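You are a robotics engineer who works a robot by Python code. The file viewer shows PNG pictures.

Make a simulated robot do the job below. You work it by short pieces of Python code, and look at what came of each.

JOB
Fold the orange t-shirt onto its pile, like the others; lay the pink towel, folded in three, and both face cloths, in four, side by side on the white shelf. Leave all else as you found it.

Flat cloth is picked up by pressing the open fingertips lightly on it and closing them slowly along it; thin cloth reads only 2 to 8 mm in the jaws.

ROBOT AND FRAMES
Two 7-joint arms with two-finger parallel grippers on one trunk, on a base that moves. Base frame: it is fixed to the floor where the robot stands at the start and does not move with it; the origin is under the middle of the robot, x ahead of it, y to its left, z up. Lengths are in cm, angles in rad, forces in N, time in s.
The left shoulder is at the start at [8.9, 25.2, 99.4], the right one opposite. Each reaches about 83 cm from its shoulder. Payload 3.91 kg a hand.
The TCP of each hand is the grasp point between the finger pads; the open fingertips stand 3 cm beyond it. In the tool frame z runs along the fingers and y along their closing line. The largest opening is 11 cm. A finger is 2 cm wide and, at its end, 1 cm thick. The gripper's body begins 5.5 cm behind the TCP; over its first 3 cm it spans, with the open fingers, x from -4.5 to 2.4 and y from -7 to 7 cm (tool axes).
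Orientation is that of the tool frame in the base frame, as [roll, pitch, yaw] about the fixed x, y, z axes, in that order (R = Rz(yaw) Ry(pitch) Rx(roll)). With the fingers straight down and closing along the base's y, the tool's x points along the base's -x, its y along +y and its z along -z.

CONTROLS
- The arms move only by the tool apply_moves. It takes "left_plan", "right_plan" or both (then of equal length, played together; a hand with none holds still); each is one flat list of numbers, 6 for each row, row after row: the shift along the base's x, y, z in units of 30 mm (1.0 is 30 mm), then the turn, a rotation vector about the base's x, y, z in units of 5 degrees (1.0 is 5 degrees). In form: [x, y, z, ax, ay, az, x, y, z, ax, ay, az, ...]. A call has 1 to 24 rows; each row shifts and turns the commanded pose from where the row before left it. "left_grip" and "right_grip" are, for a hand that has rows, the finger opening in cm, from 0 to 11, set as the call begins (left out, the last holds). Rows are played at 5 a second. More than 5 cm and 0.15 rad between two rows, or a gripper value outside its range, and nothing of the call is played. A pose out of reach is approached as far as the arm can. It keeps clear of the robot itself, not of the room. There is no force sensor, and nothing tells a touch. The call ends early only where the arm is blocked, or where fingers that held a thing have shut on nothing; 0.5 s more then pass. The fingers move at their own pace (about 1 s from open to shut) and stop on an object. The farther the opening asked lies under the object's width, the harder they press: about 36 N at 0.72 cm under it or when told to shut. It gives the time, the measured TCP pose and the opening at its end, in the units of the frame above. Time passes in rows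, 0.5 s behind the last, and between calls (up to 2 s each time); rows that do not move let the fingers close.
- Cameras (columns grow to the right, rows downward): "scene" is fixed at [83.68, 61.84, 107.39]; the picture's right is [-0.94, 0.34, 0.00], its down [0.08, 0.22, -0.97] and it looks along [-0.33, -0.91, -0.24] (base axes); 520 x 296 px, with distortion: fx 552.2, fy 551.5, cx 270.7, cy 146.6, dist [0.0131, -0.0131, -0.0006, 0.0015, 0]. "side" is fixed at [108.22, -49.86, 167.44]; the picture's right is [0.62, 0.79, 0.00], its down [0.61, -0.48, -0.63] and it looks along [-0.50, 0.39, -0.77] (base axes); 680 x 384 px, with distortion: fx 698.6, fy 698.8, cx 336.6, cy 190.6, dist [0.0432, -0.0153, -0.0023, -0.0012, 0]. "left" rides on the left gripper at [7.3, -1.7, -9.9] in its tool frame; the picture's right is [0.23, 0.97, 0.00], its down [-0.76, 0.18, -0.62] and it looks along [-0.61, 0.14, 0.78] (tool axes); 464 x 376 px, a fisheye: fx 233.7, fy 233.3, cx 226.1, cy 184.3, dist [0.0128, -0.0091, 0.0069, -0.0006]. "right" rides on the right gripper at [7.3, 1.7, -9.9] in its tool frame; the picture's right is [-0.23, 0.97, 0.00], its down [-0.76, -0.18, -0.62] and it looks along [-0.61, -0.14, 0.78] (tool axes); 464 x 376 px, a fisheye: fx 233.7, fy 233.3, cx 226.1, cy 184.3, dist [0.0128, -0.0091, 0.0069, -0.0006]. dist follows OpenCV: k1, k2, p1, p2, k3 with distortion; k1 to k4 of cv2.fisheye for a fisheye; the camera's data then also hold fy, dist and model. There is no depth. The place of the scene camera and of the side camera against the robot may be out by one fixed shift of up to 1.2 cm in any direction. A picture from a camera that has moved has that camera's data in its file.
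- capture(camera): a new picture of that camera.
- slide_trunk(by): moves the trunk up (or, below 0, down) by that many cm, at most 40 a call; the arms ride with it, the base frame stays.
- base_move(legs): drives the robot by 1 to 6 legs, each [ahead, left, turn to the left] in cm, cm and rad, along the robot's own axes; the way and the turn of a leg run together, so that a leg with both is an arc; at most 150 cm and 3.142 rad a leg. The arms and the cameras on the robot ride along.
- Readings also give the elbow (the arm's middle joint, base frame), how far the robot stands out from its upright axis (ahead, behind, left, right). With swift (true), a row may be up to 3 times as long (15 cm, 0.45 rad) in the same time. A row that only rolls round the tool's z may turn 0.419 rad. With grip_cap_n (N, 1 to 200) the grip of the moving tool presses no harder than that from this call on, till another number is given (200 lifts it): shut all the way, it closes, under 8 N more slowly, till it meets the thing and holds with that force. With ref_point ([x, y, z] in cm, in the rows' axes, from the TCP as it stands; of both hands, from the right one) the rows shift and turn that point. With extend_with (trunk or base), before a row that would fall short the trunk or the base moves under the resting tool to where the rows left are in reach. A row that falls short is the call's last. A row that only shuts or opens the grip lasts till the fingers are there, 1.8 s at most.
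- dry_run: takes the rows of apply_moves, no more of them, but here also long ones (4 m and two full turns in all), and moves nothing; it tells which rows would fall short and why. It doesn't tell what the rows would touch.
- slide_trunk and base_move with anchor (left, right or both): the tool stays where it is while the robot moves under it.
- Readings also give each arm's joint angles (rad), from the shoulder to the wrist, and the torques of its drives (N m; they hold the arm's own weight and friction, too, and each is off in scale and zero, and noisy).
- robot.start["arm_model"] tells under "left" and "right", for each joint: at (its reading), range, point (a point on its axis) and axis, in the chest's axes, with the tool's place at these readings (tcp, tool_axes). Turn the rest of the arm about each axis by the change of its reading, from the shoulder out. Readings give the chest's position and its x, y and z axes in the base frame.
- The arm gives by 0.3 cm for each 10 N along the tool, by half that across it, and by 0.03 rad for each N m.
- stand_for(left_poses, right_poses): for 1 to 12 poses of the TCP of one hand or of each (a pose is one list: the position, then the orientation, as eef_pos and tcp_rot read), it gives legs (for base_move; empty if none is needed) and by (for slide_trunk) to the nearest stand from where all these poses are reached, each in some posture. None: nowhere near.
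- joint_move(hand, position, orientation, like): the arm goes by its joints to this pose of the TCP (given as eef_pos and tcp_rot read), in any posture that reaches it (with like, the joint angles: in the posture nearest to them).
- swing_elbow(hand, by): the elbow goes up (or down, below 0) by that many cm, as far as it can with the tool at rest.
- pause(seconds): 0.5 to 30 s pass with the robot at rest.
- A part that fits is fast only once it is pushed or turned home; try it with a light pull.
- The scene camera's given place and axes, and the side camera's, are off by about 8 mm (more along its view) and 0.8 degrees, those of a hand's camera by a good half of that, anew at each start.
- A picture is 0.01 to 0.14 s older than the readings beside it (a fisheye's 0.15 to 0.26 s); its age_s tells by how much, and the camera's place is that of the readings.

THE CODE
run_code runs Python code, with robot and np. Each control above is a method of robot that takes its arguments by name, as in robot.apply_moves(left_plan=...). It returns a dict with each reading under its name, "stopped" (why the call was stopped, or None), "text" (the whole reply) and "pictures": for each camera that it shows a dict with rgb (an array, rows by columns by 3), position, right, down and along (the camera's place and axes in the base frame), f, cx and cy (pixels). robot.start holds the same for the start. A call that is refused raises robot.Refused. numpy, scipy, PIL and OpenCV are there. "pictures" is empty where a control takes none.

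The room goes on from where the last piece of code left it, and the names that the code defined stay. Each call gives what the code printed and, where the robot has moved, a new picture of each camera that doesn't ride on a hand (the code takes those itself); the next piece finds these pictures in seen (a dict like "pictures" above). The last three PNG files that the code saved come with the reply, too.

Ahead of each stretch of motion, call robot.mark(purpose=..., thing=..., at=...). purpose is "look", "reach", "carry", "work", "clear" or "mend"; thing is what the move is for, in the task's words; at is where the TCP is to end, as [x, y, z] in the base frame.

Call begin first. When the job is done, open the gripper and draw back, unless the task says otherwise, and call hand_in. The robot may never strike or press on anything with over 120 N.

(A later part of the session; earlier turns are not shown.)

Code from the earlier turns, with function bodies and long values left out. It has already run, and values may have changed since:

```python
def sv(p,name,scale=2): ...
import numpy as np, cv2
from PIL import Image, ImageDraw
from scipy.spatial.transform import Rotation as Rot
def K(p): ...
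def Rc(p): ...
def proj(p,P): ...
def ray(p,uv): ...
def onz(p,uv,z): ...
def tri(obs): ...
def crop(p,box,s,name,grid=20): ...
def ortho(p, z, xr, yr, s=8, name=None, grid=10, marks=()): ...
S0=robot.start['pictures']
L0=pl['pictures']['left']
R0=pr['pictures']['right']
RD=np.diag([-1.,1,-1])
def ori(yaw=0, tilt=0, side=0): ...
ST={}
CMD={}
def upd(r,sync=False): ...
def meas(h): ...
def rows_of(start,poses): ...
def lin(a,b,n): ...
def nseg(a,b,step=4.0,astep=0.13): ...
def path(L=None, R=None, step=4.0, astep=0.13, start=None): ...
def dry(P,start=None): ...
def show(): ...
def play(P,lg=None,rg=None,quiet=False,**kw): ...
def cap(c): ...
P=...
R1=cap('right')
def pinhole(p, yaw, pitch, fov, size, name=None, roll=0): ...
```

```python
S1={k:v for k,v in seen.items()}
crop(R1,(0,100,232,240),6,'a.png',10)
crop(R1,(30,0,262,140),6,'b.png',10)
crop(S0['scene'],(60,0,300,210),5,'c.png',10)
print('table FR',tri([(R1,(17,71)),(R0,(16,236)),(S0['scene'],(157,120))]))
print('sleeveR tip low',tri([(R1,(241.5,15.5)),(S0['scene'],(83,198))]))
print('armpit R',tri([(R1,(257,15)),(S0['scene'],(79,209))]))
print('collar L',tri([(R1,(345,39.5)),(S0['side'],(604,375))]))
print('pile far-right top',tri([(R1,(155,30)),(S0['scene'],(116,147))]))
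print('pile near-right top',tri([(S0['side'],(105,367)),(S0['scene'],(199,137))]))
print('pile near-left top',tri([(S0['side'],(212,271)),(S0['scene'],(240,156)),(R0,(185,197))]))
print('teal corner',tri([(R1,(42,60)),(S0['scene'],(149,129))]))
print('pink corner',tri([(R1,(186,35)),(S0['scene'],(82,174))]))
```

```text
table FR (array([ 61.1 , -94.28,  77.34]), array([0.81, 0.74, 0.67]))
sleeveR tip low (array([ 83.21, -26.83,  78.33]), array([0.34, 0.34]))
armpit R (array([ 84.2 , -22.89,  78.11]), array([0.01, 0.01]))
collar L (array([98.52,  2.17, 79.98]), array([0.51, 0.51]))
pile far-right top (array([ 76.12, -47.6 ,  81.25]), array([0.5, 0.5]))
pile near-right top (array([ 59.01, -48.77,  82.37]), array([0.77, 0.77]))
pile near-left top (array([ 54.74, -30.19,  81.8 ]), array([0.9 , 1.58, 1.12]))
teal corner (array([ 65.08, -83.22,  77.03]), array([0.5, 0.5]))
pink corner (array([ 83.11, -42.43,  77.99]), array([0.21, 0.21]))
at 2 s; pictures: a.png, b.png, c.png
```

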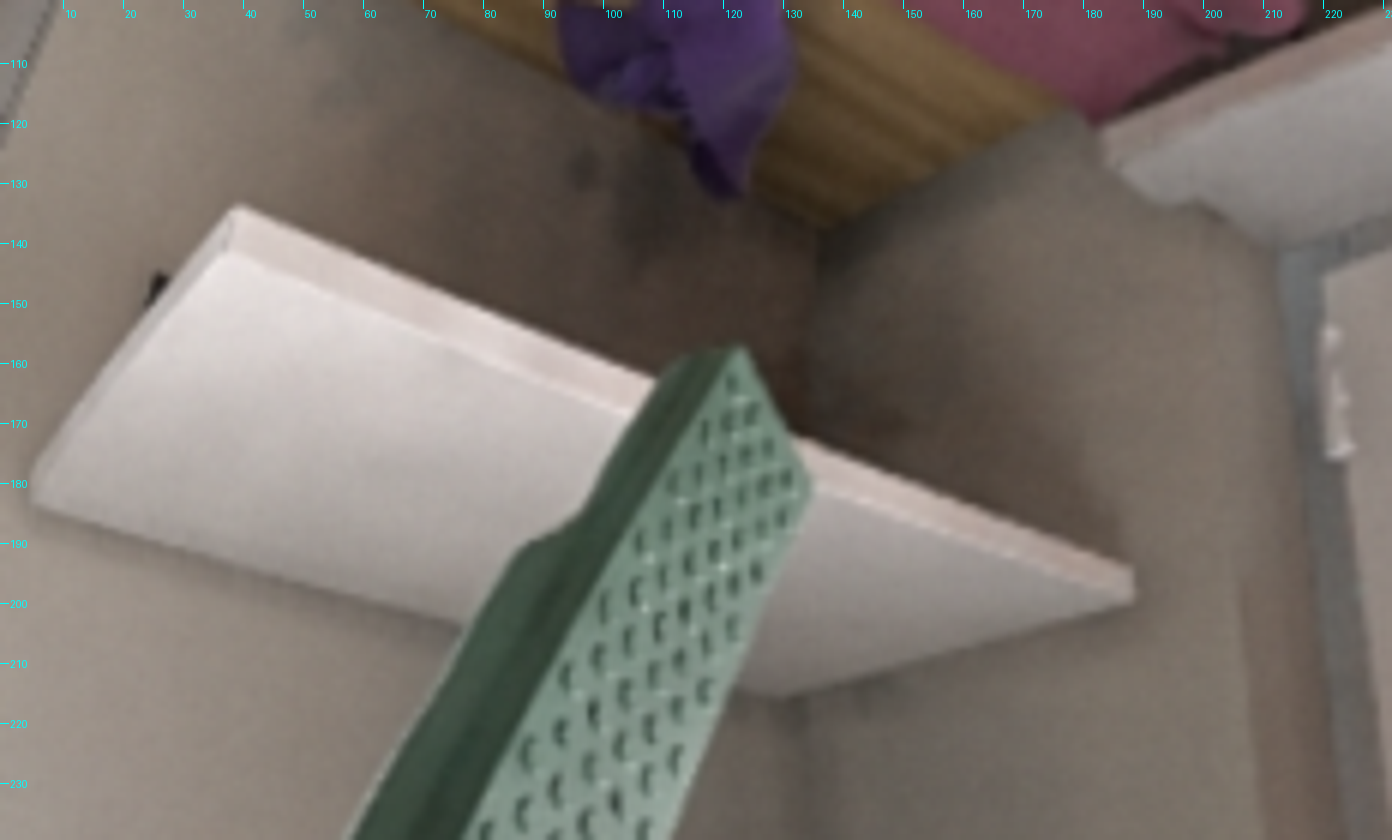

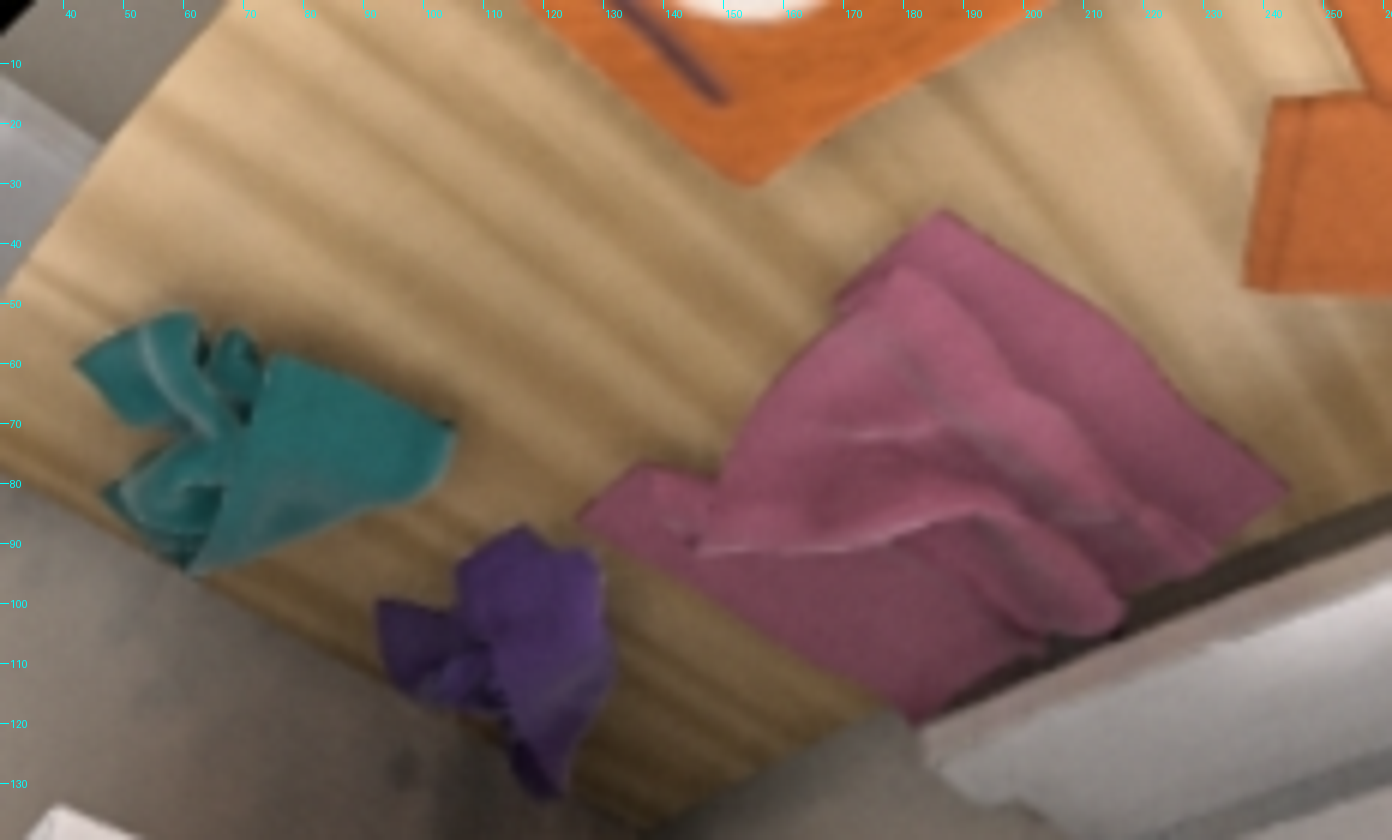

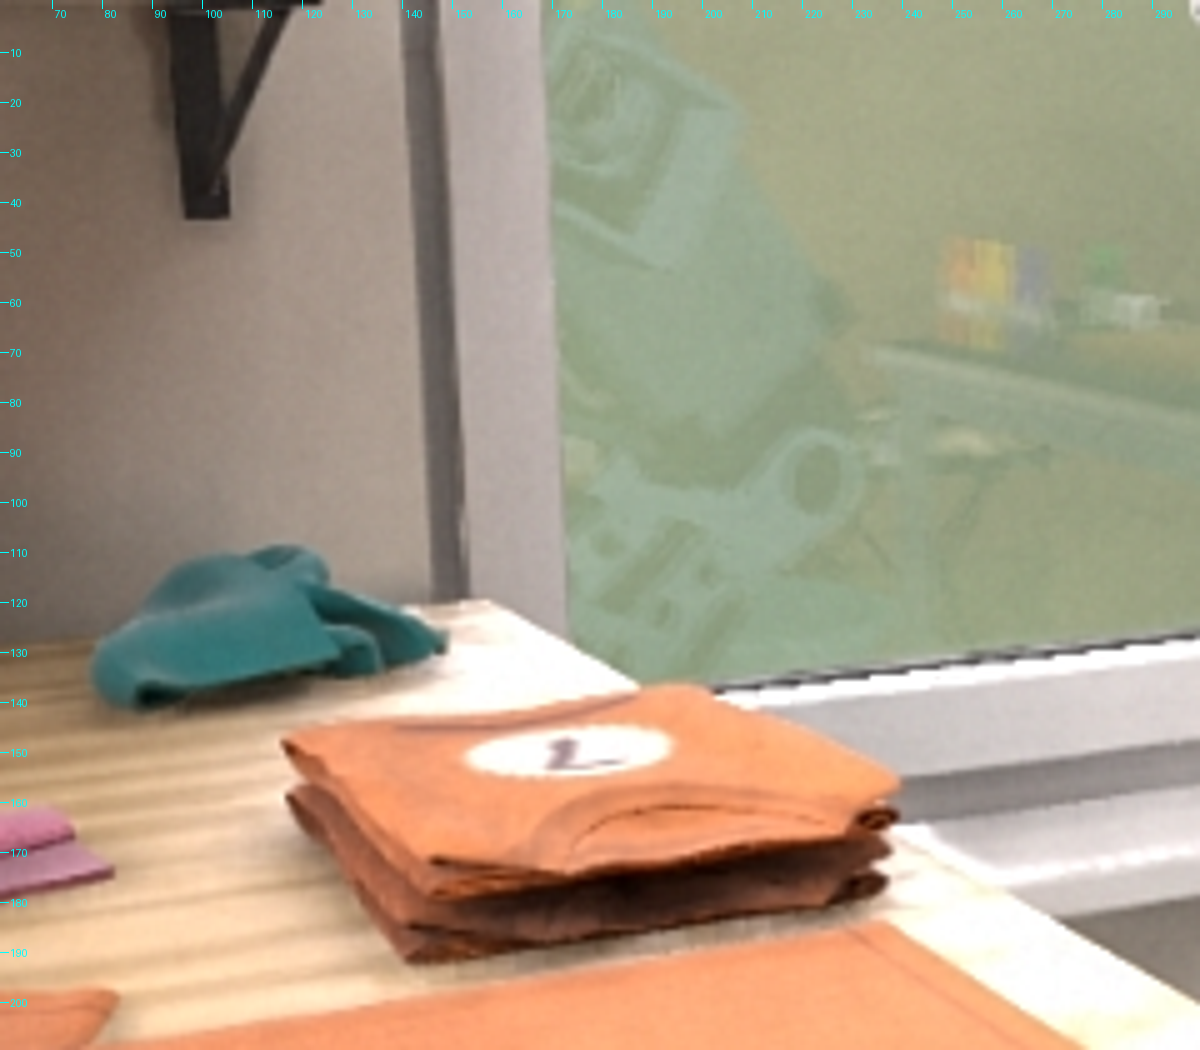

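```python
def tipcorners(pose,w=11.0):
    p,R=pose; out=[]
    for s in(-1,1):
        for x,y in((-1,0),(1,0),(1,1),(-1,1)):
            out.append(p+R.apply([x,s*(w/2+y),3]))
    return np.array(out)
PL0=(np.array(robot.start['left_eef_pos']),Rot.from_euler('xyz',robot.start['left_tcp_rot']))
PR0=(np.array(robot.start['right_eef_pos']),Rot.from_euler('xyz',robot.start['right_tcp_rot']))
PR1=meas('right')
def patches(items,name,r=20,s=8,cols=4):
    n=len(items); rows=(n+cols-1)//cols; W=2*r*s
    out=Image.new('RGB',(W*min(cols,n),W*rows))
    for i,it in enumerate(items):
        p,c=it[0],it[1]; x0,y0=int(round(c[0]))-r,int(round(c[1]))-r
        im=Image.fromarray(p['rgb']).crop((x0,y0,x0+2*r,y0+2*r)).resize((W,W),Image.BICUBIC); d=ImageDraw.Draw(im)
        for x in range((x0//5+1)*5,x0+2*r,5):
            X=(x-x0+.5)*s; d.line([(X,0),(X,6)],fill=(0,255,255)); 
            if x%10==0: d.text((X-8,7),str(x),fill=(0,255,255))
        for y in range((y0//5+1)*5,y0+2*r,5):
            Y=(y-y0+.5)*s; d.line([(0,Y),(6,Y)],fill=(0,255,255))
            if y%10==0: d.text((8,Y-5),str(y),fill=(0,255,255))
        for u,v in (it[2] if len(it)>2 else [c]):
            X,Y=(u-x0+.5)*s,(v-y0+.5)*s; d.ellipse([X-2,Y-2,X+2,Y+2],fill=(255,0,0))
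        d.text((W-20,W-14),str(i),fill=(255,255,0))
        out.paste(im,((i%cols)*W,(i//cols)*W))
    out.save(name)
it=[]
for p,poses in((S0['side'],[PL0,PR0]),(S0['scene'],[PL0,PR0]),(L0,[PL0]),(R0,[PR0])):
    for ps in poses:
        uv=proj(p,tipcorners(ps))
        for k in(0,1): it.append((p,uv[4*k:4*k+4].mean(0),uv[4*k:4*k+4])); print(len(it)-1,uv[4*k:4*k+4].mean(0).round(1))
patches(it,'a.png',r=22,s=8)
```

```text
0 [405.  101.5]
1 [459.3  70.5]
2 [169.1 125.3]
3 [240.6  90. ]
4 [385.4 165.4]
5 [452.7 198.1]
6 [345.2  75.4]
7 [380.6  83.6]
8 [133.5 133.6]
9 [308.8 168.5]
10 [141.3 168.2]
11 [316.8 133.3]
at 2 s; pictures: a.png
```

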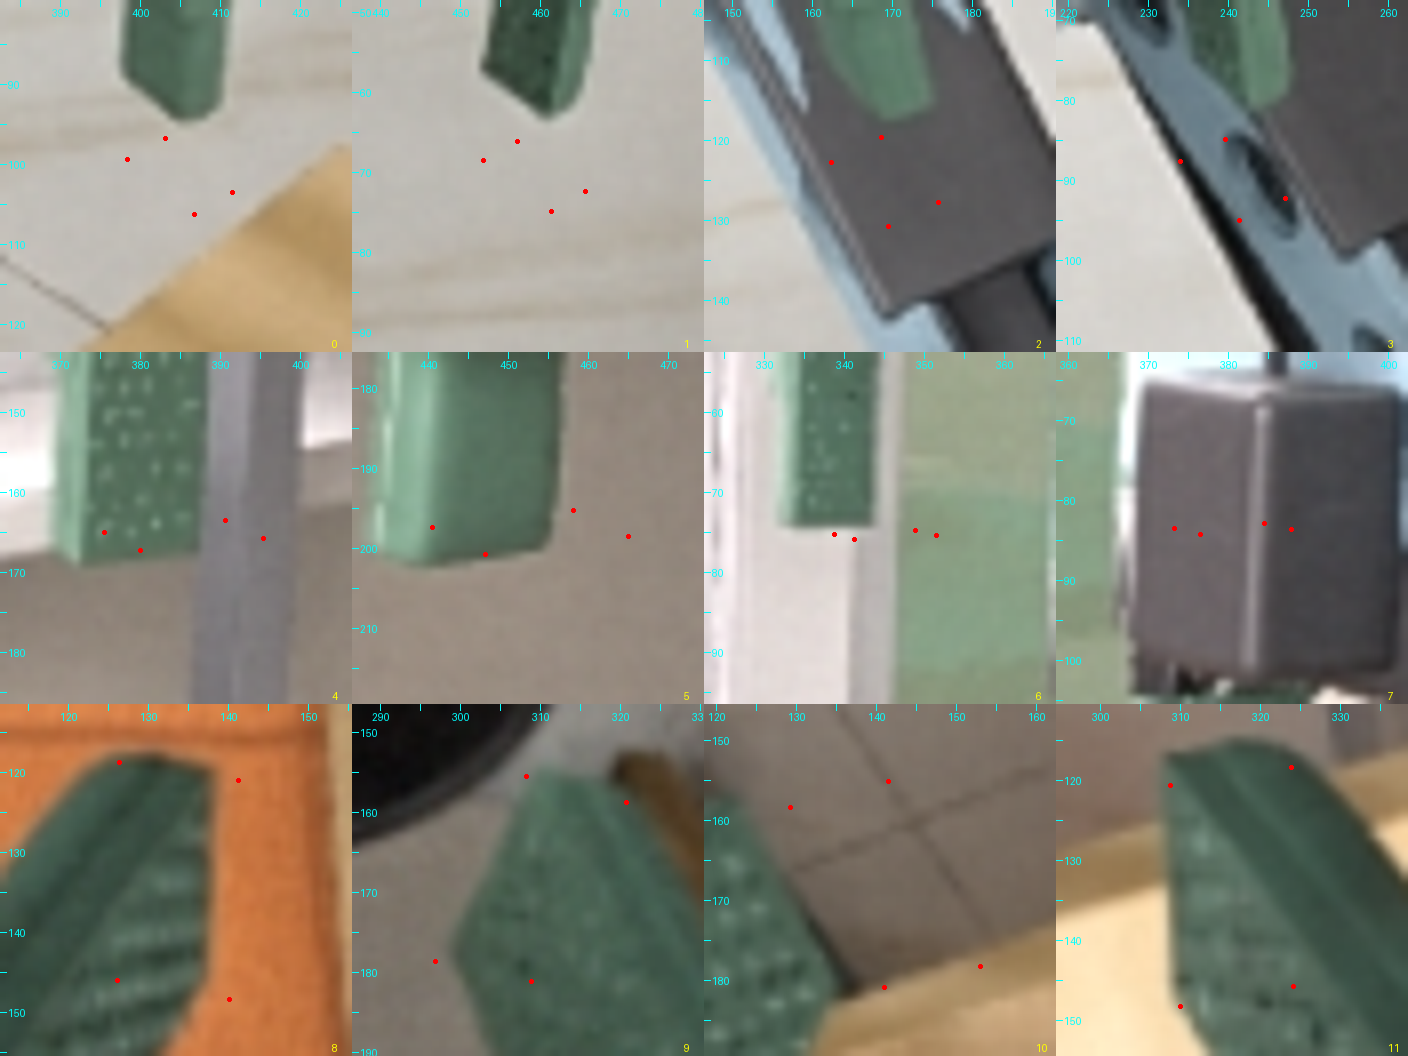

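```python
SD,SC=S0['side'],S0['scene']
it=[(SD,(402,155)),(SC,(348,257)),(L0,(152,103.5)),(R0,(390,143)),
(SD,(255,276)),(SC,(236,185)),(R0,(209,197)),(SD,(426,98)),
(L0,(284,60)),(R0,(445,96)),(R1,(17,71)),(R0,(16,236)),
(SC,(157,120)),(R1,(241.5,15.5)),(SC,(83,198)),(R1,(257,15)),
(SC,(79,209)),(R1,(345,39.5)),(SD,(604,375)),(SD,(612,310)),(R1,(370,22)),(R1,(237,48)),(SC,(22,198)),(R1,(186,35)),(SC,(82,174))]
patches(it,'a.png',r=12,s=11,cols=5)
```

```text
at 2 s; pictures: a.png
```

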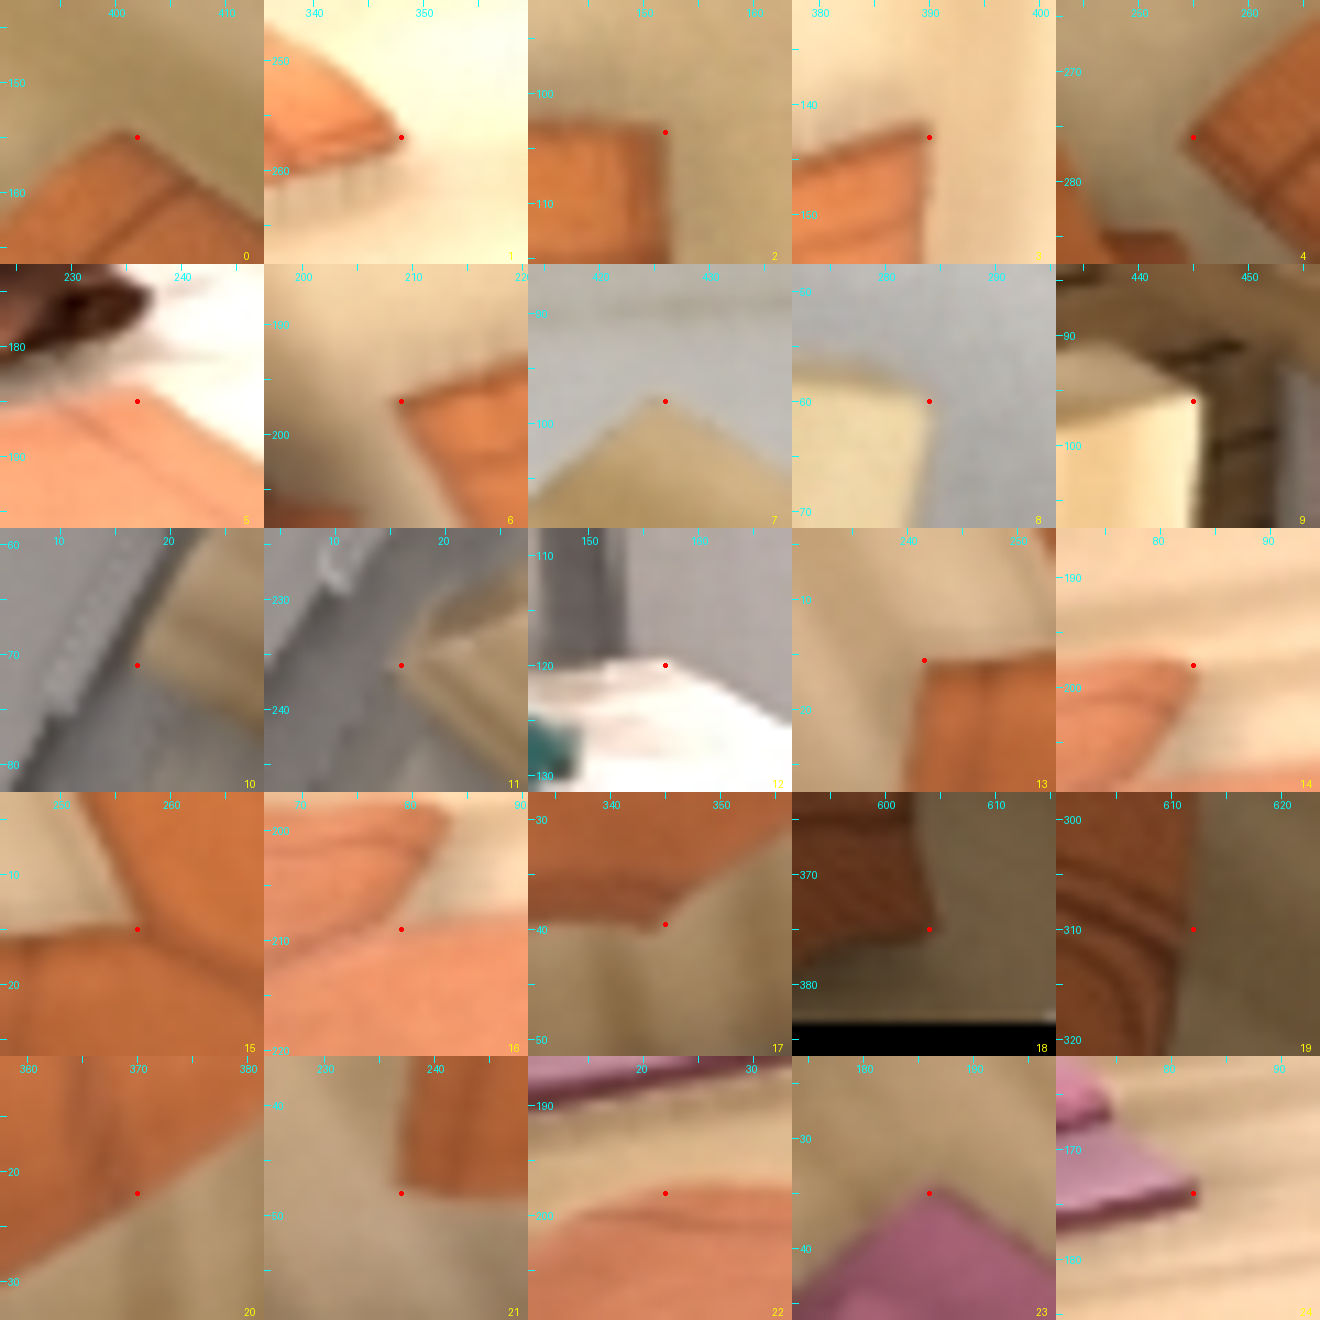

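```python
from scipy.optimize import least_squares
CAL={c:np.zeros(6) for c in('scene','side','left','right')}
def tag(p,c): p['cam']=c; return p
for p,c in((SD,'side'),(SC,'scene'),(L0,'left'),(R0,'right'),(R1,'right')): tag(p,c)
def fix(p,cal=None):
    d=(cal or CAL)[p['cam']]; q=dict(p); R=Rc(p)
    q['position']=p['position']+d[:3]@R
    M=Rot.from_rotvec(d[3:]).as_matrix()@R
    q['right'],q['down'],q['along']=M; return q
def cap(c): return tag(robot.capture(camera=c)['pictures'][c],c)
# name: (height above table or None, observations)
PTS={'hemL':(0.45,[(SD,(401,154.3)),(SC,(348,256.7)),(L0,(152,102.7)),(R0,(390,141.8))]),
'hemR':(0.45,[(SD,(254,276.5)),(SC,(235.7,183.7)),(R0,(208,196.7))]),
'tFL':(0,[(SD,(425.3,97.2)),(L0,(284.3,59.3)),(R0,(446,95.5))]),
'tFR':(0,[(R1,(16.3,70.7)),(R0,(15,236)),(SC,(157,119.3))]),
'slR':(0.45,[(R1,(241.6,15.7)),(SC,(83.3,197.7))]),
'apR':(0.45,[(R1,(257.5,15)),(SC,(76.5,209))]),
'colL':(0.45,[(R1,(344.3,40)),(SD,(605,375.3))]),
'shL':(0.45,[(R1,(369,22.3)),(SD,(611.5,309.5))]),
'slR2':(0.45,[(R1,(236.6,48.3)),(SC,(22,197))]),
'pink':(0.5,[(R1,(186,34.3)),(SC,(82.3,173))])}
def tc(pose,i): return tipcorners(pose)[i]
# index: 0..3 finger -y: (-1,in),(1,in),(1,out),(-1,out); 4..7 finger +y
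KN=[(SD,tc(PL0,[0,1,2,3]).mean(0),(404.2,89.8),1.5),(SD,tc(PL0,4),(461.2,63.2),1.2),(SD,tc(PL0,5),(452.7,57.5),1.2),
(SD,tc(PR0,4),(243.5,81),2),(SD,tc(PR0,[0,1,2,3]).mean(0),(169,112.3),2.5),
(SC,tc(PL0,0),(372.7,169.2),2),(SC,tc(PL0,1),(388,167.5),2),(SC,tc(PL0,[4,5,6,7]).mean(0),(444.5,200),2.5),(SC,tc(PR0,0),(334,74.4),2),(SC,tc(PR0,1),(344,74),2),
(L0,tc(PL0,1),(138.3,119.5),1.5),(L0,tc(PL0,0),(137.5,146.5),1.5),(L0,tc(PL0,5),(309.5,154.5),1.5),(L0,tc(PL0,4),(299,177.5),1.5),
(R0,tc(PR0,1),(123,157),4),(R0,tc(PR0,0),(135,180),4),(R0,tc(PR0,5),(308.3,116.7),4),(R0,tc(PR0,4),(309.5,144),4)]
def ba(PTS,KN,verbose=True):
    cams=list(CAL); names=list(PTS)
    X0=[]
    for n in names: X0+=list(tri([(fix(p),uv) for p,uv in PTS[n][1]])[0]) if len(PTS[n][1])>1 else list(onz(fix(PTS[n][1][0][0]),PTS[n][1][0][1],78.3)[0])
    x0=np.r_[np.concatenate([CAL[c] for c in cams]),78.3,X0]
    def f(x,pr=False):
        cal={c:x[6*i:6*i+6] for i,c in enumerate(cams)}; zt=x[24]; r=[]
        for c in cams:
            s=1.0 if c in('scene','side') else 0.5
            r+=list(cal[c][:3]/(np.array([.8,.8,1.2])*s))+list(cal[c][3:]/(0.012*s))
        for i,n in enumerate(names):
            X=x[25+3*i:28+3*i]; h,obs=PTS[n]; e=[]
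            for p,uv in obs:
                q=fix(p,cal); ee=proj(q,X)[0]-uv; e.append(ee.round(1))
                sg=0.7 if p['cam'] in('scene','side') else np.hypot(0.8,0.15*233/np.linalg.norm(X-q['position']))
                r+=list(ee/sg)
            if h is not None: r.append((X[2]-zt-h)/0.15)
            if pr: print(n,X.round(2),[tuple(a) for a in e])
        for p,X,uv,sg in KN:
            ee=proj(fix(p,cal),X)[0]-uv; r+=list(ee/sg)
            if pr: print(p['cam'],ee.round(1),end=' ')
        return np.array(r)
    s=least_squares(f,x0)
    if verbose: f(s.x,True); print('\ncost',s.cost,'zt',s.x[24], 'sd',np.sqrt(np.linalg.inv(s.jac.T@s.jac)[24,24]))
    cal={c:s.x[6*i:6*i+6].copy() for i,c in enumerate(cams)}
    if verbose:
        for c in cams: print(c,cal[c][:3].round(2),np.degrees(cal[c][3:]).round(2))
    return cal,s.x[24],{n:s.x[25+3*i:28+3*i] for i,n in enumerate(names)}
np.set_printoptions(suppress=True,linewidth=160,legacy='1.25' if int(np.__version__.split('.')[0])>=2 else False)
cal,zt,XP=ba(PTS,KN)
```

```text
hemL [53.17  7.17 78.1 ] [(-0.2, 0.1), (0.3, 0.1), (0.0, -1.2), (0.4, 2.3)]
hemR [ 57.78 -26.27  78.04] [(-0.3, -0.2), (0.1, 0.0), (0.7, 1.5)]
tFL [45.18 20.26 77.7 ] [(-0.0, 0.2), (1.0, -1.9), (-0.1, 1.4)]
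tFR [ 61.12 -92.64  77.63] [(-0.7, 0.1), (1.2, 0.2), (0.2, -0.6)]
slR [ 83.53 -26.52  78.32] [(-0.5, 0.2), (0.1, 0.6)]
apR [ 84.73 -22.34  78.13] [(0.1, -0.3), (-0.1, -0.2)]
colL [100.16   2.32  78.19] [(-0.7, -0.6), (0.2, -0.1)]
shL [94.38 11.08 78.19] [(0.5, -0.3), (-0.1, 0.2)]
slR2 [ 93.   -30.84  78.26] [(-0.8, -2.2), (-0.5, -0.0)]
pink [ 83.17 -41.77  78.22] [(-0.0, -0.0), (-0.0, 0.0)]
side [ 0.9 -0.4] side [-0.  -0.3] side [ 0.1 -0.8] side [-0.6  2.2] side [2.4 0.8] scene [-0.  -1.6] scene [-0.5 -1.4] scene [-2.9 -2.4] scene [1.8 2.6] scene [1.8 2.5] left [0.6 0. ] left [0.4 1. ] left [-0.3  0. ] left [-1.3  0.7] right [ 5.6 -5.9] right [ 6.  -4.4] right [-3.9 -3.2] right [-3.3 -0.7] 
cost 31.851213240223466 zt 77.71308323948979 sd 0.16454796821867737
scene [-0.19 -0.54 -2.23] [ 0.38 -0.52  0.  ]
side [-0.13  0.49 -1.06] [ 0.78 -0.   -0.09]
left [0.03 0.09 0.32] [-0.27 -0.06 -0.09]
right [0.56 0.25 0.9 ] [-0.35 -0.11  0.1 ]
at 2 s; pictures: none, as the robot has not moved
```

```python
KN2=[(p,X,uv,(1.0 if p['cam']=='right' else sg)) for p,X,uv,sg in KN]
cal2,zt2,XP2=ba(PTS,KN2)
KN3=[k for k in KN if k[0]['cam']!='right']
cal3,zt3,XP3=ba(PTS,KN3)
patches([(R0,(123,168),[(123,157),(135,180)]),(R0,(312,130),[(308.3,116.7),(309.5,144)]),(R1,(123,168),[(123,157),(135,180)]),(R1,(312,130),[(308.3,116.7),(309.5,144)])],'a.png',r=30,s=6)
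```

```text
hemL [53.14  7.14 77.87] [(-0.4, 0.3), (0.1, 0.2), (0.4, -1.9), (1.3, 2.7)]
hemR [ 57.74 -26.3   77.74] [(-0.1, -0.2), (0.5, 0.2), (-0.2, 2.6)]
tFL [45.17 20.28 77.42] [(-0.0, 0.5), (0.6, -2.0), (1.0, 1.3)]
tFR [ 61.19 -92.04  77.3 ] [(-1.3, -0.6), (1.0, 1.4), (0.2, -0.6)]
slR [ 83.74 -26.4   78.06] [(-0.6, 0.1), (0.0, 0.6)]
apR [ 84.94 -22.24  77.87] [(0.0, -0.5), (-0.1, -0.1)]
colL [100.32   2.4   77.93] [(-0.6, -0.7), (0.2, -0.0)]
shL [94.51 11.16 77.94] [(0.7, -0.6), (-0.1, 0.3)]
slR2 [ 93.23 -30.69  77.98] [(-0.7, -2.2), (-0.5, -0.0)]
pink [ 83.35 -41.55  77.96] [(-0.1, -0.3), (-0.1, 0.0)]
side [ 0.9 -1. ] side [-0.1 -0.9] side [-0.  -1.4] side [-0.3  1.7] side [2.9 0.4] scene [ 0.1 -2.2] scene [-0.5 -1.9] scene [-3.4 -2.9] scene [1.8 2.2] scene [1.8 2.1] left [0.6 0.1] left [0.4 1.2] left [-0.3  0.1] left [-1.3  0.8] right [ 0.5 -2.2] right [1.8 0. ] right [-1.2 -1.4] right [-0.7  2.4] 
cost 49.121648238499276 zt 77.44312498357476 sd 0.15269272127955616
scene [-0.53 -0.66 -2.77] [ 0.55 -0.7   0.19]
side [ 0.    0.41 -1.34] [ 0.88  0.08 -0.11]
left [0.03 0.1  0.32] [-0.35 -0.06 -0.11]
right [ 0.6  -0.02  1.52] [-0.49 -0.19 -0.  ]
hemL [53.25  7.15 78.27] [(0.0, 0.0), (0.2, -0.1), (-0.5, -0.5), (0.4, 1.2)]
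hemR [ 57.9  -26.32  78.27] [(-0.5, -0.1), (-0.2, -0.2), (1.5, 0.5)]
tFL [45.28 20.18 77.93] [(0.0, 0.0), (0.8, -1.3), (-0.5, 1.0)]
tFR [ 61.29 -93.12  77.88] [(-0.1, 0.4), (0.8, -0.4), (0.1, -0.5)]
slR [ 83.51 -26.73  78.53] [(-0.5, 0.3), (0.1, 0.6)]
apR [ 84.7  -22.52  78.33] [(0.1, -0.2), (-0.1, -0.2)]
colL [100.16   2.26  78.4 ] [(-0.7, -0.4), (0.2, -0.1)]
shL [94.38 11.01 78.38] [(0.4, -0.0), (-0.1, 0.1)]
slR2 [ 93.   -31.07  78.48] [(-0.8, -2.1), (-0.5, 0.0)]
pink [ 83.19 -42.05  78.44] [(0.0, 0.2), (0.0, 0.1)]
side [ 0.9 -0.2] side [-0.1 -0. ] side [ 0.  -0.5] side [-0.6  2.2] side [2.3 0.8] scene [ 0.2 -1.1] scene [-0.1 -1. ] scene [-2.4 -1.9] scene [2.2 2.9] scene [2.3 2.7] left [ 0.6 -0.2] left [0.4 0.8] left [-0.1 -0.1] left [-1.1  0.5] 
cost 22.830407338929618 zt 77.92609963858797 sd 0.17535295831618739
scene [ 0.1  -0.53 -1.93] [ 0.29 -0.3  -0.21]
side [-0.23  0.54 -1.02] [ 0.74 -0.06 -0.05]
left [0.04 0.07 0.33] [-0.15 -0.01 -0.04]
right [0.35 0.73 0.68] [-0.42 -0.18  0.17]
at 2 s; pictures: a.png
```

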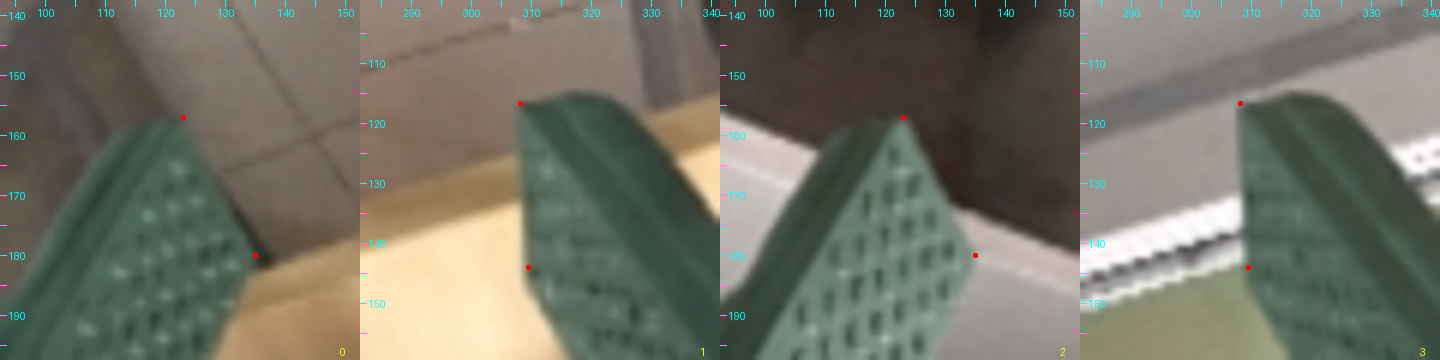

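```python
CAL=cal2; ZT=77.6
TH=8.08; RT=Rot.from_euler('z',TH,degrees=True)
def T(P): return RT.inv().apply(np.array(P,float))      # base -> table axes
def B(P): return RT.apply(np.array(P,float))
def tp(p):   # corrected picture in table axes
    q=fix(p)
    for k in('position','right','down','along'): q[k]=T(q[k])
    return q
def onplane(p,uv,ax,val):
    D=ray(p,uv); t=(val-p['position'][ax])/D[:,ax]; return p['position']+D*t[:,None]
r1,sc,sd,r0,l0=tp(R1),tp(SC),tp(SD),tp(R0),tp(L0)
print({n:T(x).round(1).tolist() for n,x in XP2.items()})
print('bracket',tri([(r1,(26,145.5)),(sc,(101,43))]))
print('table far corners',onz(r1,[(135,137),(409,41),(176,119)],ZT).round(1))
for v in(-100,-101,-102):
    a=onplane(r1,[(5,182),(128,215)],1,v); print(v,a.round(1).tolist())
    z=a[:,2].mean(); print('  front top',onz(r1,[(38,141),(188,199)],z).round(1).tolist())
print('sill edge side',onz(sd,[(680,298),(618,384)],90).round(1))
for z in (84,86,88,90,92):
    print(z,onz(sd,[(680,298),(618,384)],z)[:,0].round(1),onz(r1,[(186,127),(300,82),(440,46)],z).round(1).tolist())
ortho(sd,ZT+.45,(40,112),(-70,25),12,'a.png',grid=5)
ortho(r1,ZT+.45,(40,115),(-105,25),10,'b.png',grid=5)
ortho(sd,82,(45,80),(-65,-25),20,'c.png',grid=5)
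```

```text
{'hemL': [53.6, -0.4, 77.9], 'hemR': [53.5, -34.2, 77.7], 'tFL': [47.6, 13.7, 77.4], 'tFR': [47.7, -99.7, 77.3], 'slR': [79.2, -37.9, 78.1], 'apR': [81.0, -34.0, 77.9], 'colL': [99.7, -11.7, 77.9], 'shL': [95.1, -2.2, 77.9], 'slR2': [88.0, -43.5, 78.0], 'pink': [76.7, -52.9, 78.0]}
bracket (array([  61.05, -102.79,   98.59]), array([0.21, 0.21]))
table far corners [[ 105.3 -100.1   77.6]
 [ 108.1   14.8   77.6]
 [ 107.   -78.5   77.6]]
-100 [[56.4, -100.0, 112.1], [102.5, -100.0, 112.7]]
  front top [[56.5, -72.2, 112.4], [104.2, -73.2, 112.4]]
-101 [[56.6, -101.0, 111.8], [103.3, -101.0, 112.4]]
  front top [[56.6, -72.8, 112.1], [105.1, -73.8, 112.1]]
-102 [[56.7, -102.0, 111.4], [104.2, -102.0, 112.1]]
  front top [[56.8, -73.4, 111.7], [106.0, -74.4, 111.7]]
sill edge side [[101.2  -3.2  90. ]
 [101.5 -18.8  90. ]]
84 [101.3 101.5] [[106.4, -73.6, 84.0], [106.2, -30.2, 84.0], [106.5, 24.5, 84.0]]
86 [101.3 101.5] [[104.0, -72.0, 86.0], [103.8, -30.3, 86.0], [104.1, 22.2, 86.0]]
88 [101.2 101.5] [[101.6, -70.4, 88.0], [101.4, -30.5, 88.0], [101.7, 19.8, 88.0]]
90 [101.2 101.5] [[99.2, -68.8, 90.0], [99.0, -30.6, 90.0], [99.2, 17.5, 90.0]]
92 [101.2 101.4] [[96.8, -67.1, 92.0], [96.6, -30.7, 92.0], [96.8, 15.2, 92.0]]
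at 2 s; pictures: a.png, b.png, c.png
```

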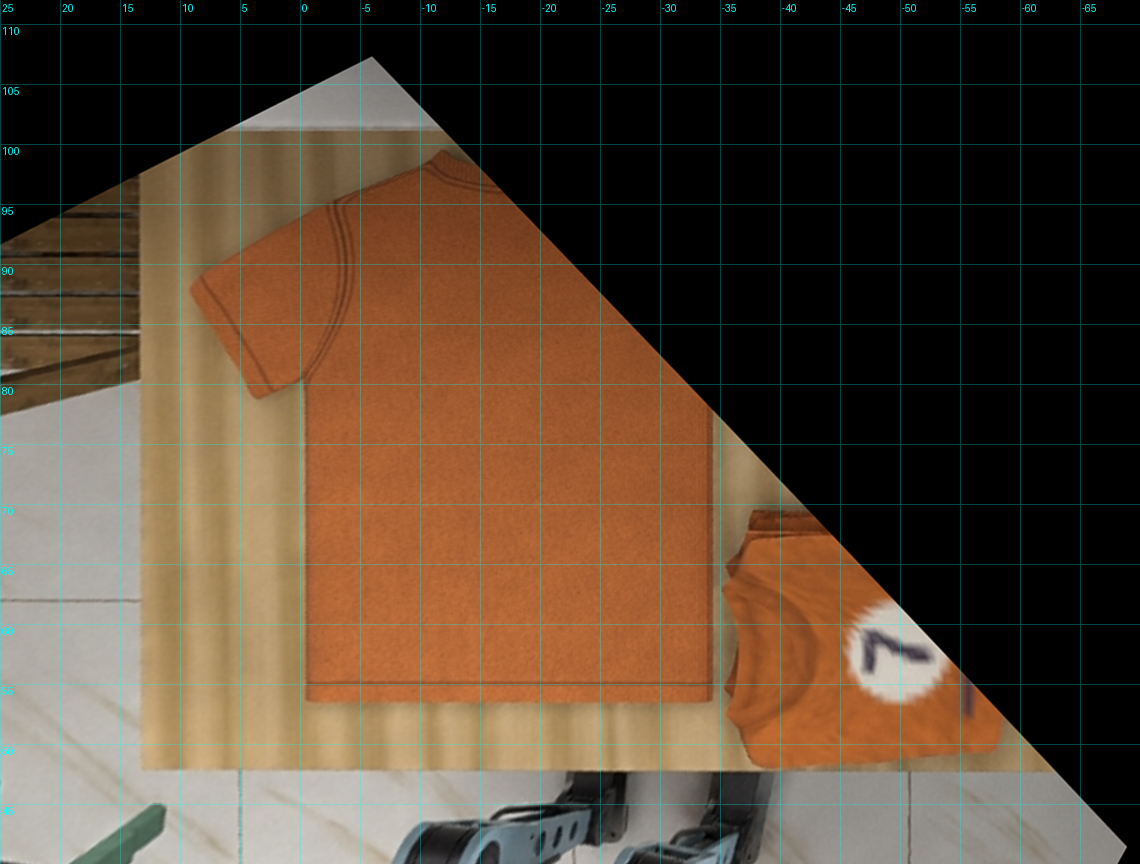

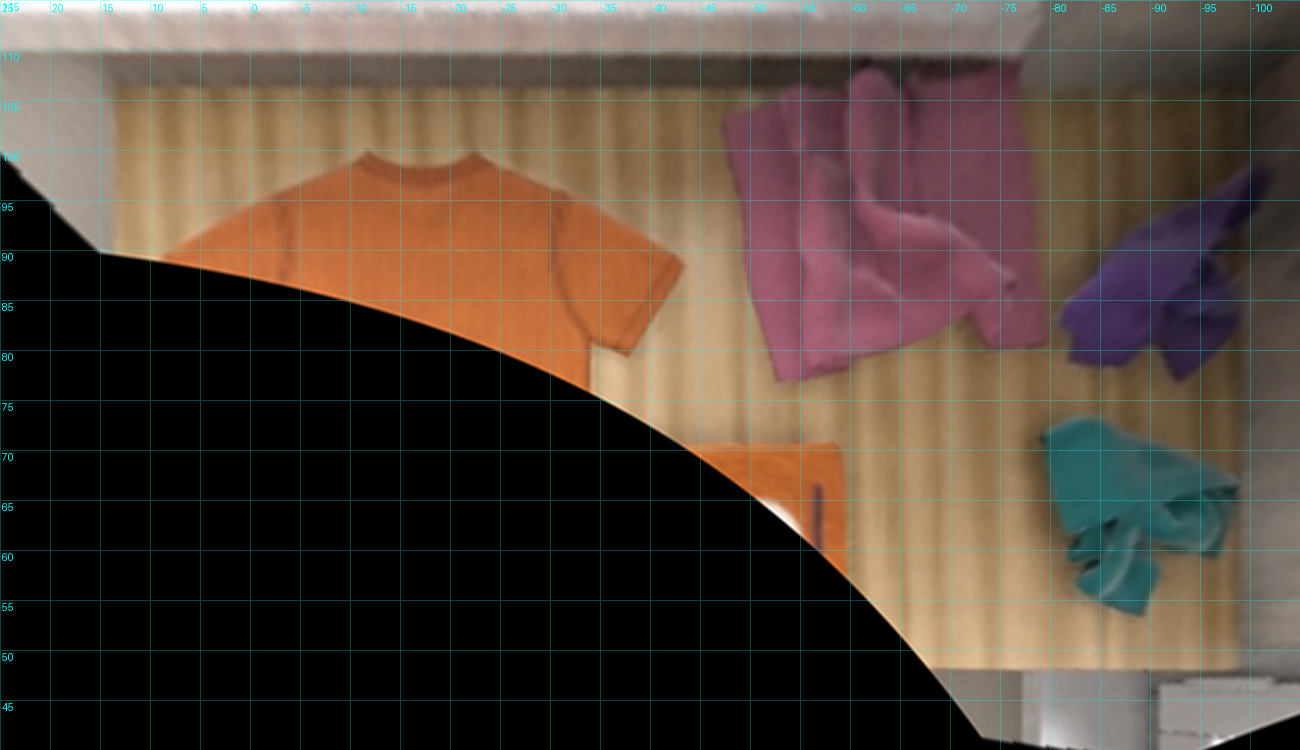

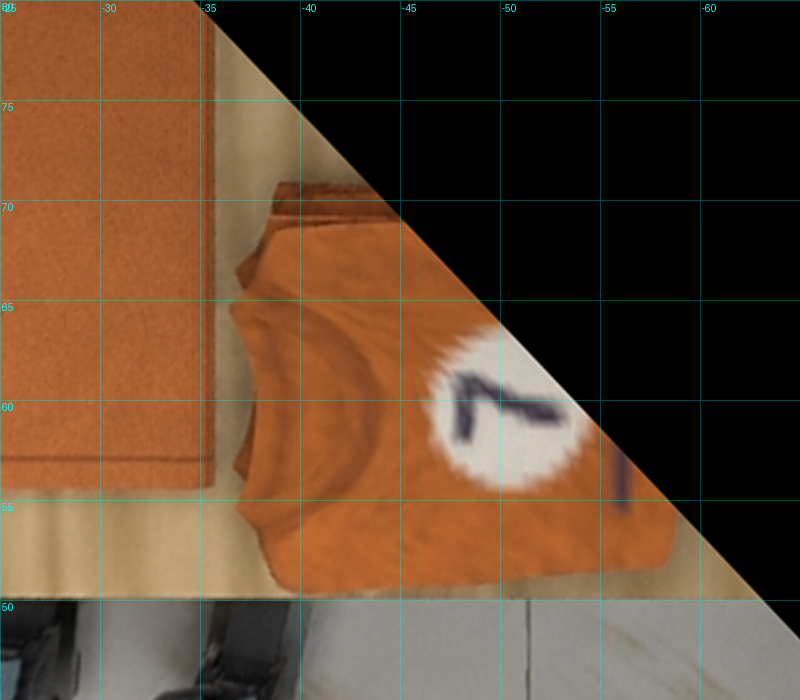

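```python
def W(u,v,z,yaw=0,tilt=0,side=0): return (B([u,v,z]),RT*ori(yaw,tilt,side))   # TCP pose from table axes
def Wt(u,v,z,yaw=0,tilt=0,side=0):   # same, but (u,v,z) is the fingertip centre
    R=RT*ori(yaw,tilt,side); return (B([u,v,z])-R.apply([0,0,3.]),R)
def hypo(P,stand):
    # poses as they'd be seen from the present stand if the robot stood at stand=(u,v,yawdeg in table axes)
    x,y,hd=ST['robot x, y, heading']; Rn=Rot.from_euler('z',hd); Rs=RT*Rot.from_euler('z',stand[2],degrees=True); bs=B([stand[0],stand[1],0])
    M=Rn*Rs.inv()
    return [(M.apply(p-bs)+np.array([x,y,0]),M*R) for p,R in P]
def dryw(L=None,R=None,stand=None,pr=True):
    kw={}
    for h,ps in(('left',L),('right',R)):
        if ps is None: continue
        if stand is not None: ps=hypo(ps,stand)
        kw[h+'_plan']=rows_of(CMD[h],ps)
    r=robot.dry_run(**kw)
    if pr: print(r['text'])
    return r
print('feet',onz(sd,[(262,222),(215,268),(148,197),(48,108)],0).round(1))
for bu in(20,24,28):
    print('--- base u',bu)
    L=[Wt(80,3,88,0,10),Wt(87,5,77.9,0,10),Wt(87,-8,88,0,10,10),Wt(87,-22,80,0,10,25),Wt(70,-15,90),Wt(55.5,-32,85),Wt(55.5,-32,77.9),Wt(55.5,-20,80,0,0,-25)]
    R=[Wt(62,-25,100,0,0),Wt(55.5,-2.5,77.9),Wt(55.5,-8,83,0,0,10),Wt(55.5,-14,80,0,0,25),Wt(70,-40,90),Wt(87,-39,85,0,10),Wt(87,-39,77.9,0,10),Wt(87,-12,80,0,10,-25)]
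    r=dryw(L,R,(bu,-17.3,0))
print(r.keys())
```

```text
feet [[  0.4   7.    0. ]
 [  2.7 -13.    0. ]
 [-31.6 -10.6   0. ]
 [-86.5 -10.6   0. ]]
--- base u 20
left hand would fall short: row 4, 5 (row 4: the arm would meet the robot's body; short by 7.5 cm and 0.122 rad; another posture of the arm reaches the last pose; with extend_with the robot looks for a place from which the rows are in reach)
right hand would fall short: row 2, 8 (row 2: the arm would meet the robot's body; short by 0.9 cm and 0.0 rad; no clear posture reaches the last pose from here; it does with the base 7.1 cm ahead and 7.1 to the left and the trunk moved by -15.0; it does with the tool turned by [0.332, -0.332, 0.209] rad about the base axes; with extend_with the robot looks for a place from which the rows are in reach)
--- base u 24
left hand would fall short: row 4, 5, 6 (row 4: the arm would meet the robot's body; short by 4.5 cm and 0.07 rad; another posture of the arm reaches the last pose; with extend_with the robot looks for a place from which the rows are in reach)
right hand would fall short: row 2, 8 (row 2: the arm would meet the robot's body; short by 3.5 cm and 0.0 rad; no clear posture reaches the last pose from here; it does with the base 0.0 cm ahead and 10.0 to the left; it does with the tool turned by [0.524, 0.0, 0.087] rad about the base axes; with extend_with the robot looks for a place from which the rows are in reach)
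--- base u 28
left hand would fall short: row 4, 6, 7 (row 4: the arm would meet the robot's body; short by 1.1 cm and 0.017 rad; another posture of the arm reaches the last pose; with extend_with the robot looks for a place from which the rows are in reach)
right hand would fall short: row 1, 2, 3, 4, 5, 8 (row 1: the arm would meet the robot's body; short by 12.0 cm and 0.175 rad; no clear posture reaches the last pose from here; it does with the base 0.0 cm ahead and 10.0 to the left; it does with the tool turned by [0.524, 0.0, 0.087] rad about the base axes; with extend_with the robot looks for a place from which the rows are in reach)
dict_keys(['stopped', 'text', 'left hand would fall short', 'right hand would fall short', 'pictures'])
at 2 s; pictures: scene, side
```

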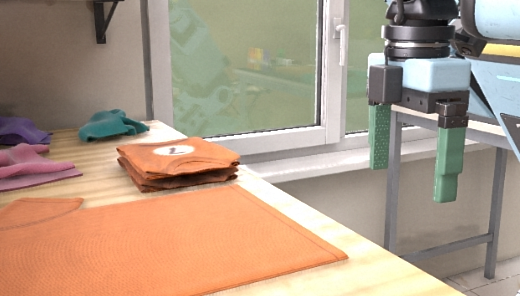

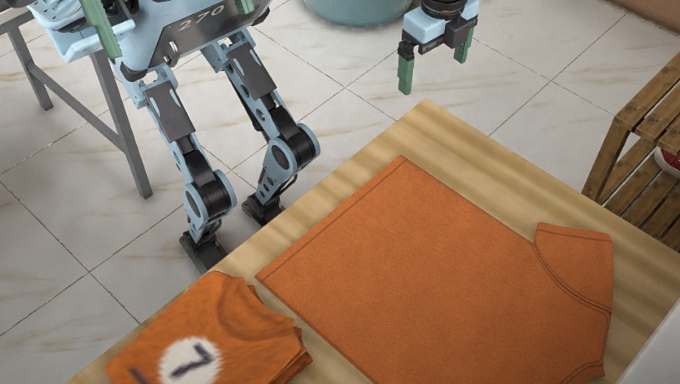

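```python
def pl6(ps): return [[float(a) for a in list(p)+list(R.as_euler('xyz'))] for p,R in ps]
LF_L=[Wt(87,6,77.9,0,12),Wt(87,-8,88,0,12),Wt(87,-20,80,0,12)]
LF_R=[Wt(55.5,-3,77.9),Wt(55.5,-8,82),Wt(55.5,-13,80)]
RF_R=[Wt(87,-40.6,77.9,0,12),Wt(87,-26,88,0,12),Wt(87,-14.6,80,0,12)]
RF_L=[Wt(55.5,-31.6,77.9),Wt(55.5,-26,82),Wt(55.5,-21.6,80)]
for a,b in((LF_L,LF_R),(RF_L,RF_R),(LF_L+RF_L,LF_R+RF_R)):
    r=robot.stand_for(left_poses=pl6(a),right_poses=pl6(b)); print(r['text'])
AM=robot.start['arm_model']
def fk(h,q):
    m=AM[h]; R=np.eye(3); t=np.zeros(3); pts=[];axs=[]
    for i in range(7):
        a=np.array(m['axis'][i]); p=np.array(m['point'][i])
        pts.append(R@p+t); axs.append(R@a)
        Ri=Rot.from_rotvec(a*(q[i]-m['at'][i])).as_matrix()
        t=t+R@(p-Ri@p); R=R@Ri
    return R@np.array(m['tcp'])+t, R@np.array(m['tool_axes']).T, np.array(pts), np.array(axs)
def chest(): return np.array(ST['chest position']),np.array(ST['chest axes']).T
c,C=chest(); p,R,pts,axs=fk('right',ST['right_joint angles']); print(c+C@p,ST['right_eef_pos']); print((c+pts@C.T).round(1))
print(np.linalg.norm(pts[3]-pts[1]),np.linalg.norm(pts[5]-pts[3]),np.linalg.norm(p-pts[5]))
```

```text
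legs: [[37.5, -15.0, 0.0], [0.0, 0.0, 0.262]]
by: 10.0
legs: [[30.0, -15.0, 0.0], [0.0, 0.0, 0.262]]
by: 10.0
legs: [[37.5, -15.0, 0.0], [0.0, 0.0, 0.262]]
by: 20.0
[ 59.97100245 -30.0850172  130.02678245] [60.01, -30.11, 130.03]
[[  8.9 -18.2  99.3]
 [  8.9 -25.2  99.3]
 [ 15.6 -28.9 105.7]
 [ 31.4 -35.  122. ]
 [ 38.1 -34.9 129.8]
 [ 49.8 -28.7 146. ]
 [ 52.7 -29.1 141.4]]
33.41783793841719 30.861874975004216 18.99739621641205
at 2 s; pictures: scene, side
```

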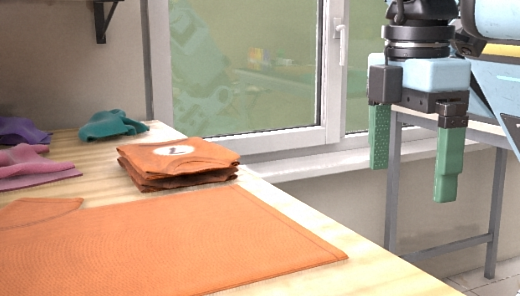

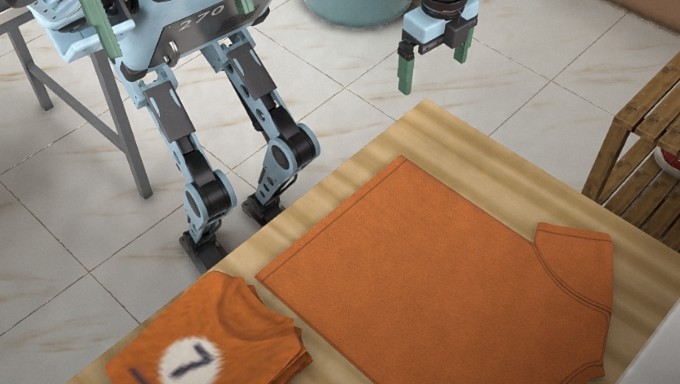

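```python
robot.mark(purpose='reach',thing='orange t-shirt, left sleeve and hem',at=[float(a) for a in B([87,6,80.9])])
r=robot.slide_trunk(by=12); upd(r,True); show(); print(ST['chest axes'])
```

```text
left [ 50.74  15.11 105.12] err [0. 0. 0.] aerr 0.000 w 11.01 q [2.042, 0.527, -1.115, 1.7, 1.593, -2.007, 1.169] elb [37.09, 39.6, 110.99]
right [ 60.12 -30.05 141.83] err [0. 0. 0.] aerr 0.000 w 11.01 q [2.878, 0.272, -1.421, 0.456, -1.737, 1.873, -2.859] elb [29.59, -31.3, 134.7]
t 4.5 base [-0.09, 0.08, 0.001] chest [5.22, -0.01, 111.82] out [64.0, 30.0, 47.0, 37.0] trunk [-37.3, 14.2]
[[0.8733, 0.0, -0.4872], [0.0, 1.0, 0.0], [0.4872, 0.0, 0.8733]]
at 5 s; pictures: scene, side
```

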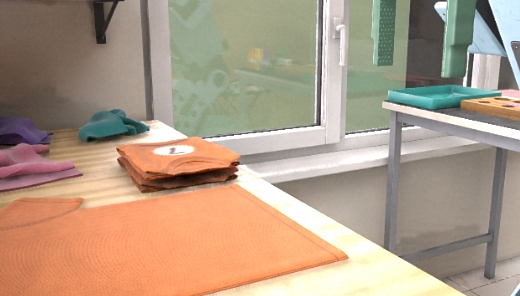

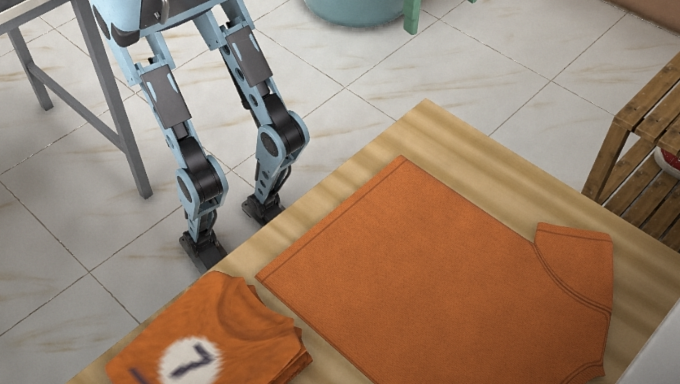

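```python
def short(r):
    o=[]
    for h in('left','right'):
        t=r.get(h+' hand would fall short')
        if t: o.append(h+': '+str(t).split('; another')[0].split('; no clear')[0][:130])
    return ' | '.join(o) or 'ok'
for st in[(26,-17.3,0),(29,-17.3,0),(32,-17.3,0),(35,-17.3,0)]:
    L=[Wt(84,5,88,0,12),Wt(87,6,77.9,0,12),Wt(87,-8,88,0,12),Wt(87,-20,80,0,12),Wt(70,-12,90),Wt(55.5,-31.6,85),Wt(55.5,-31.6,77.9),Wt(55.5,-21,80)]
    R=[Wt(62,-25,95,0,0),Wt(55.5,-3,77.9),Wt(55.5,-8,83),Wt(55.5,-13,80),Wt(65,-38,90),Wt(87,-40,85,0,12),Wt(87,-40.6,77.9,0,12),Wt(87,-14,80,0,12)]
    print(st,short(dryw(L,R,st,False)))
```

```text
(26, -17.3, 0) ok
(29, -17.3, 0) ok
(32, -17.3, 0) right: row 2 (row 2: the arm would meet the robot's body; short by 2.1 cm and 0.0 rad
(35, -17.3, 0) left: row 6 (row 6: the arm would meet the robot's body; short by 3.3 cm and 0.0 rad | right: row 1, 2, 5, 6 (row 1: the arm would meet the robot's body; short by 1.4 cm and 0.017 rad
at 5 s; pictures: scene, side
```

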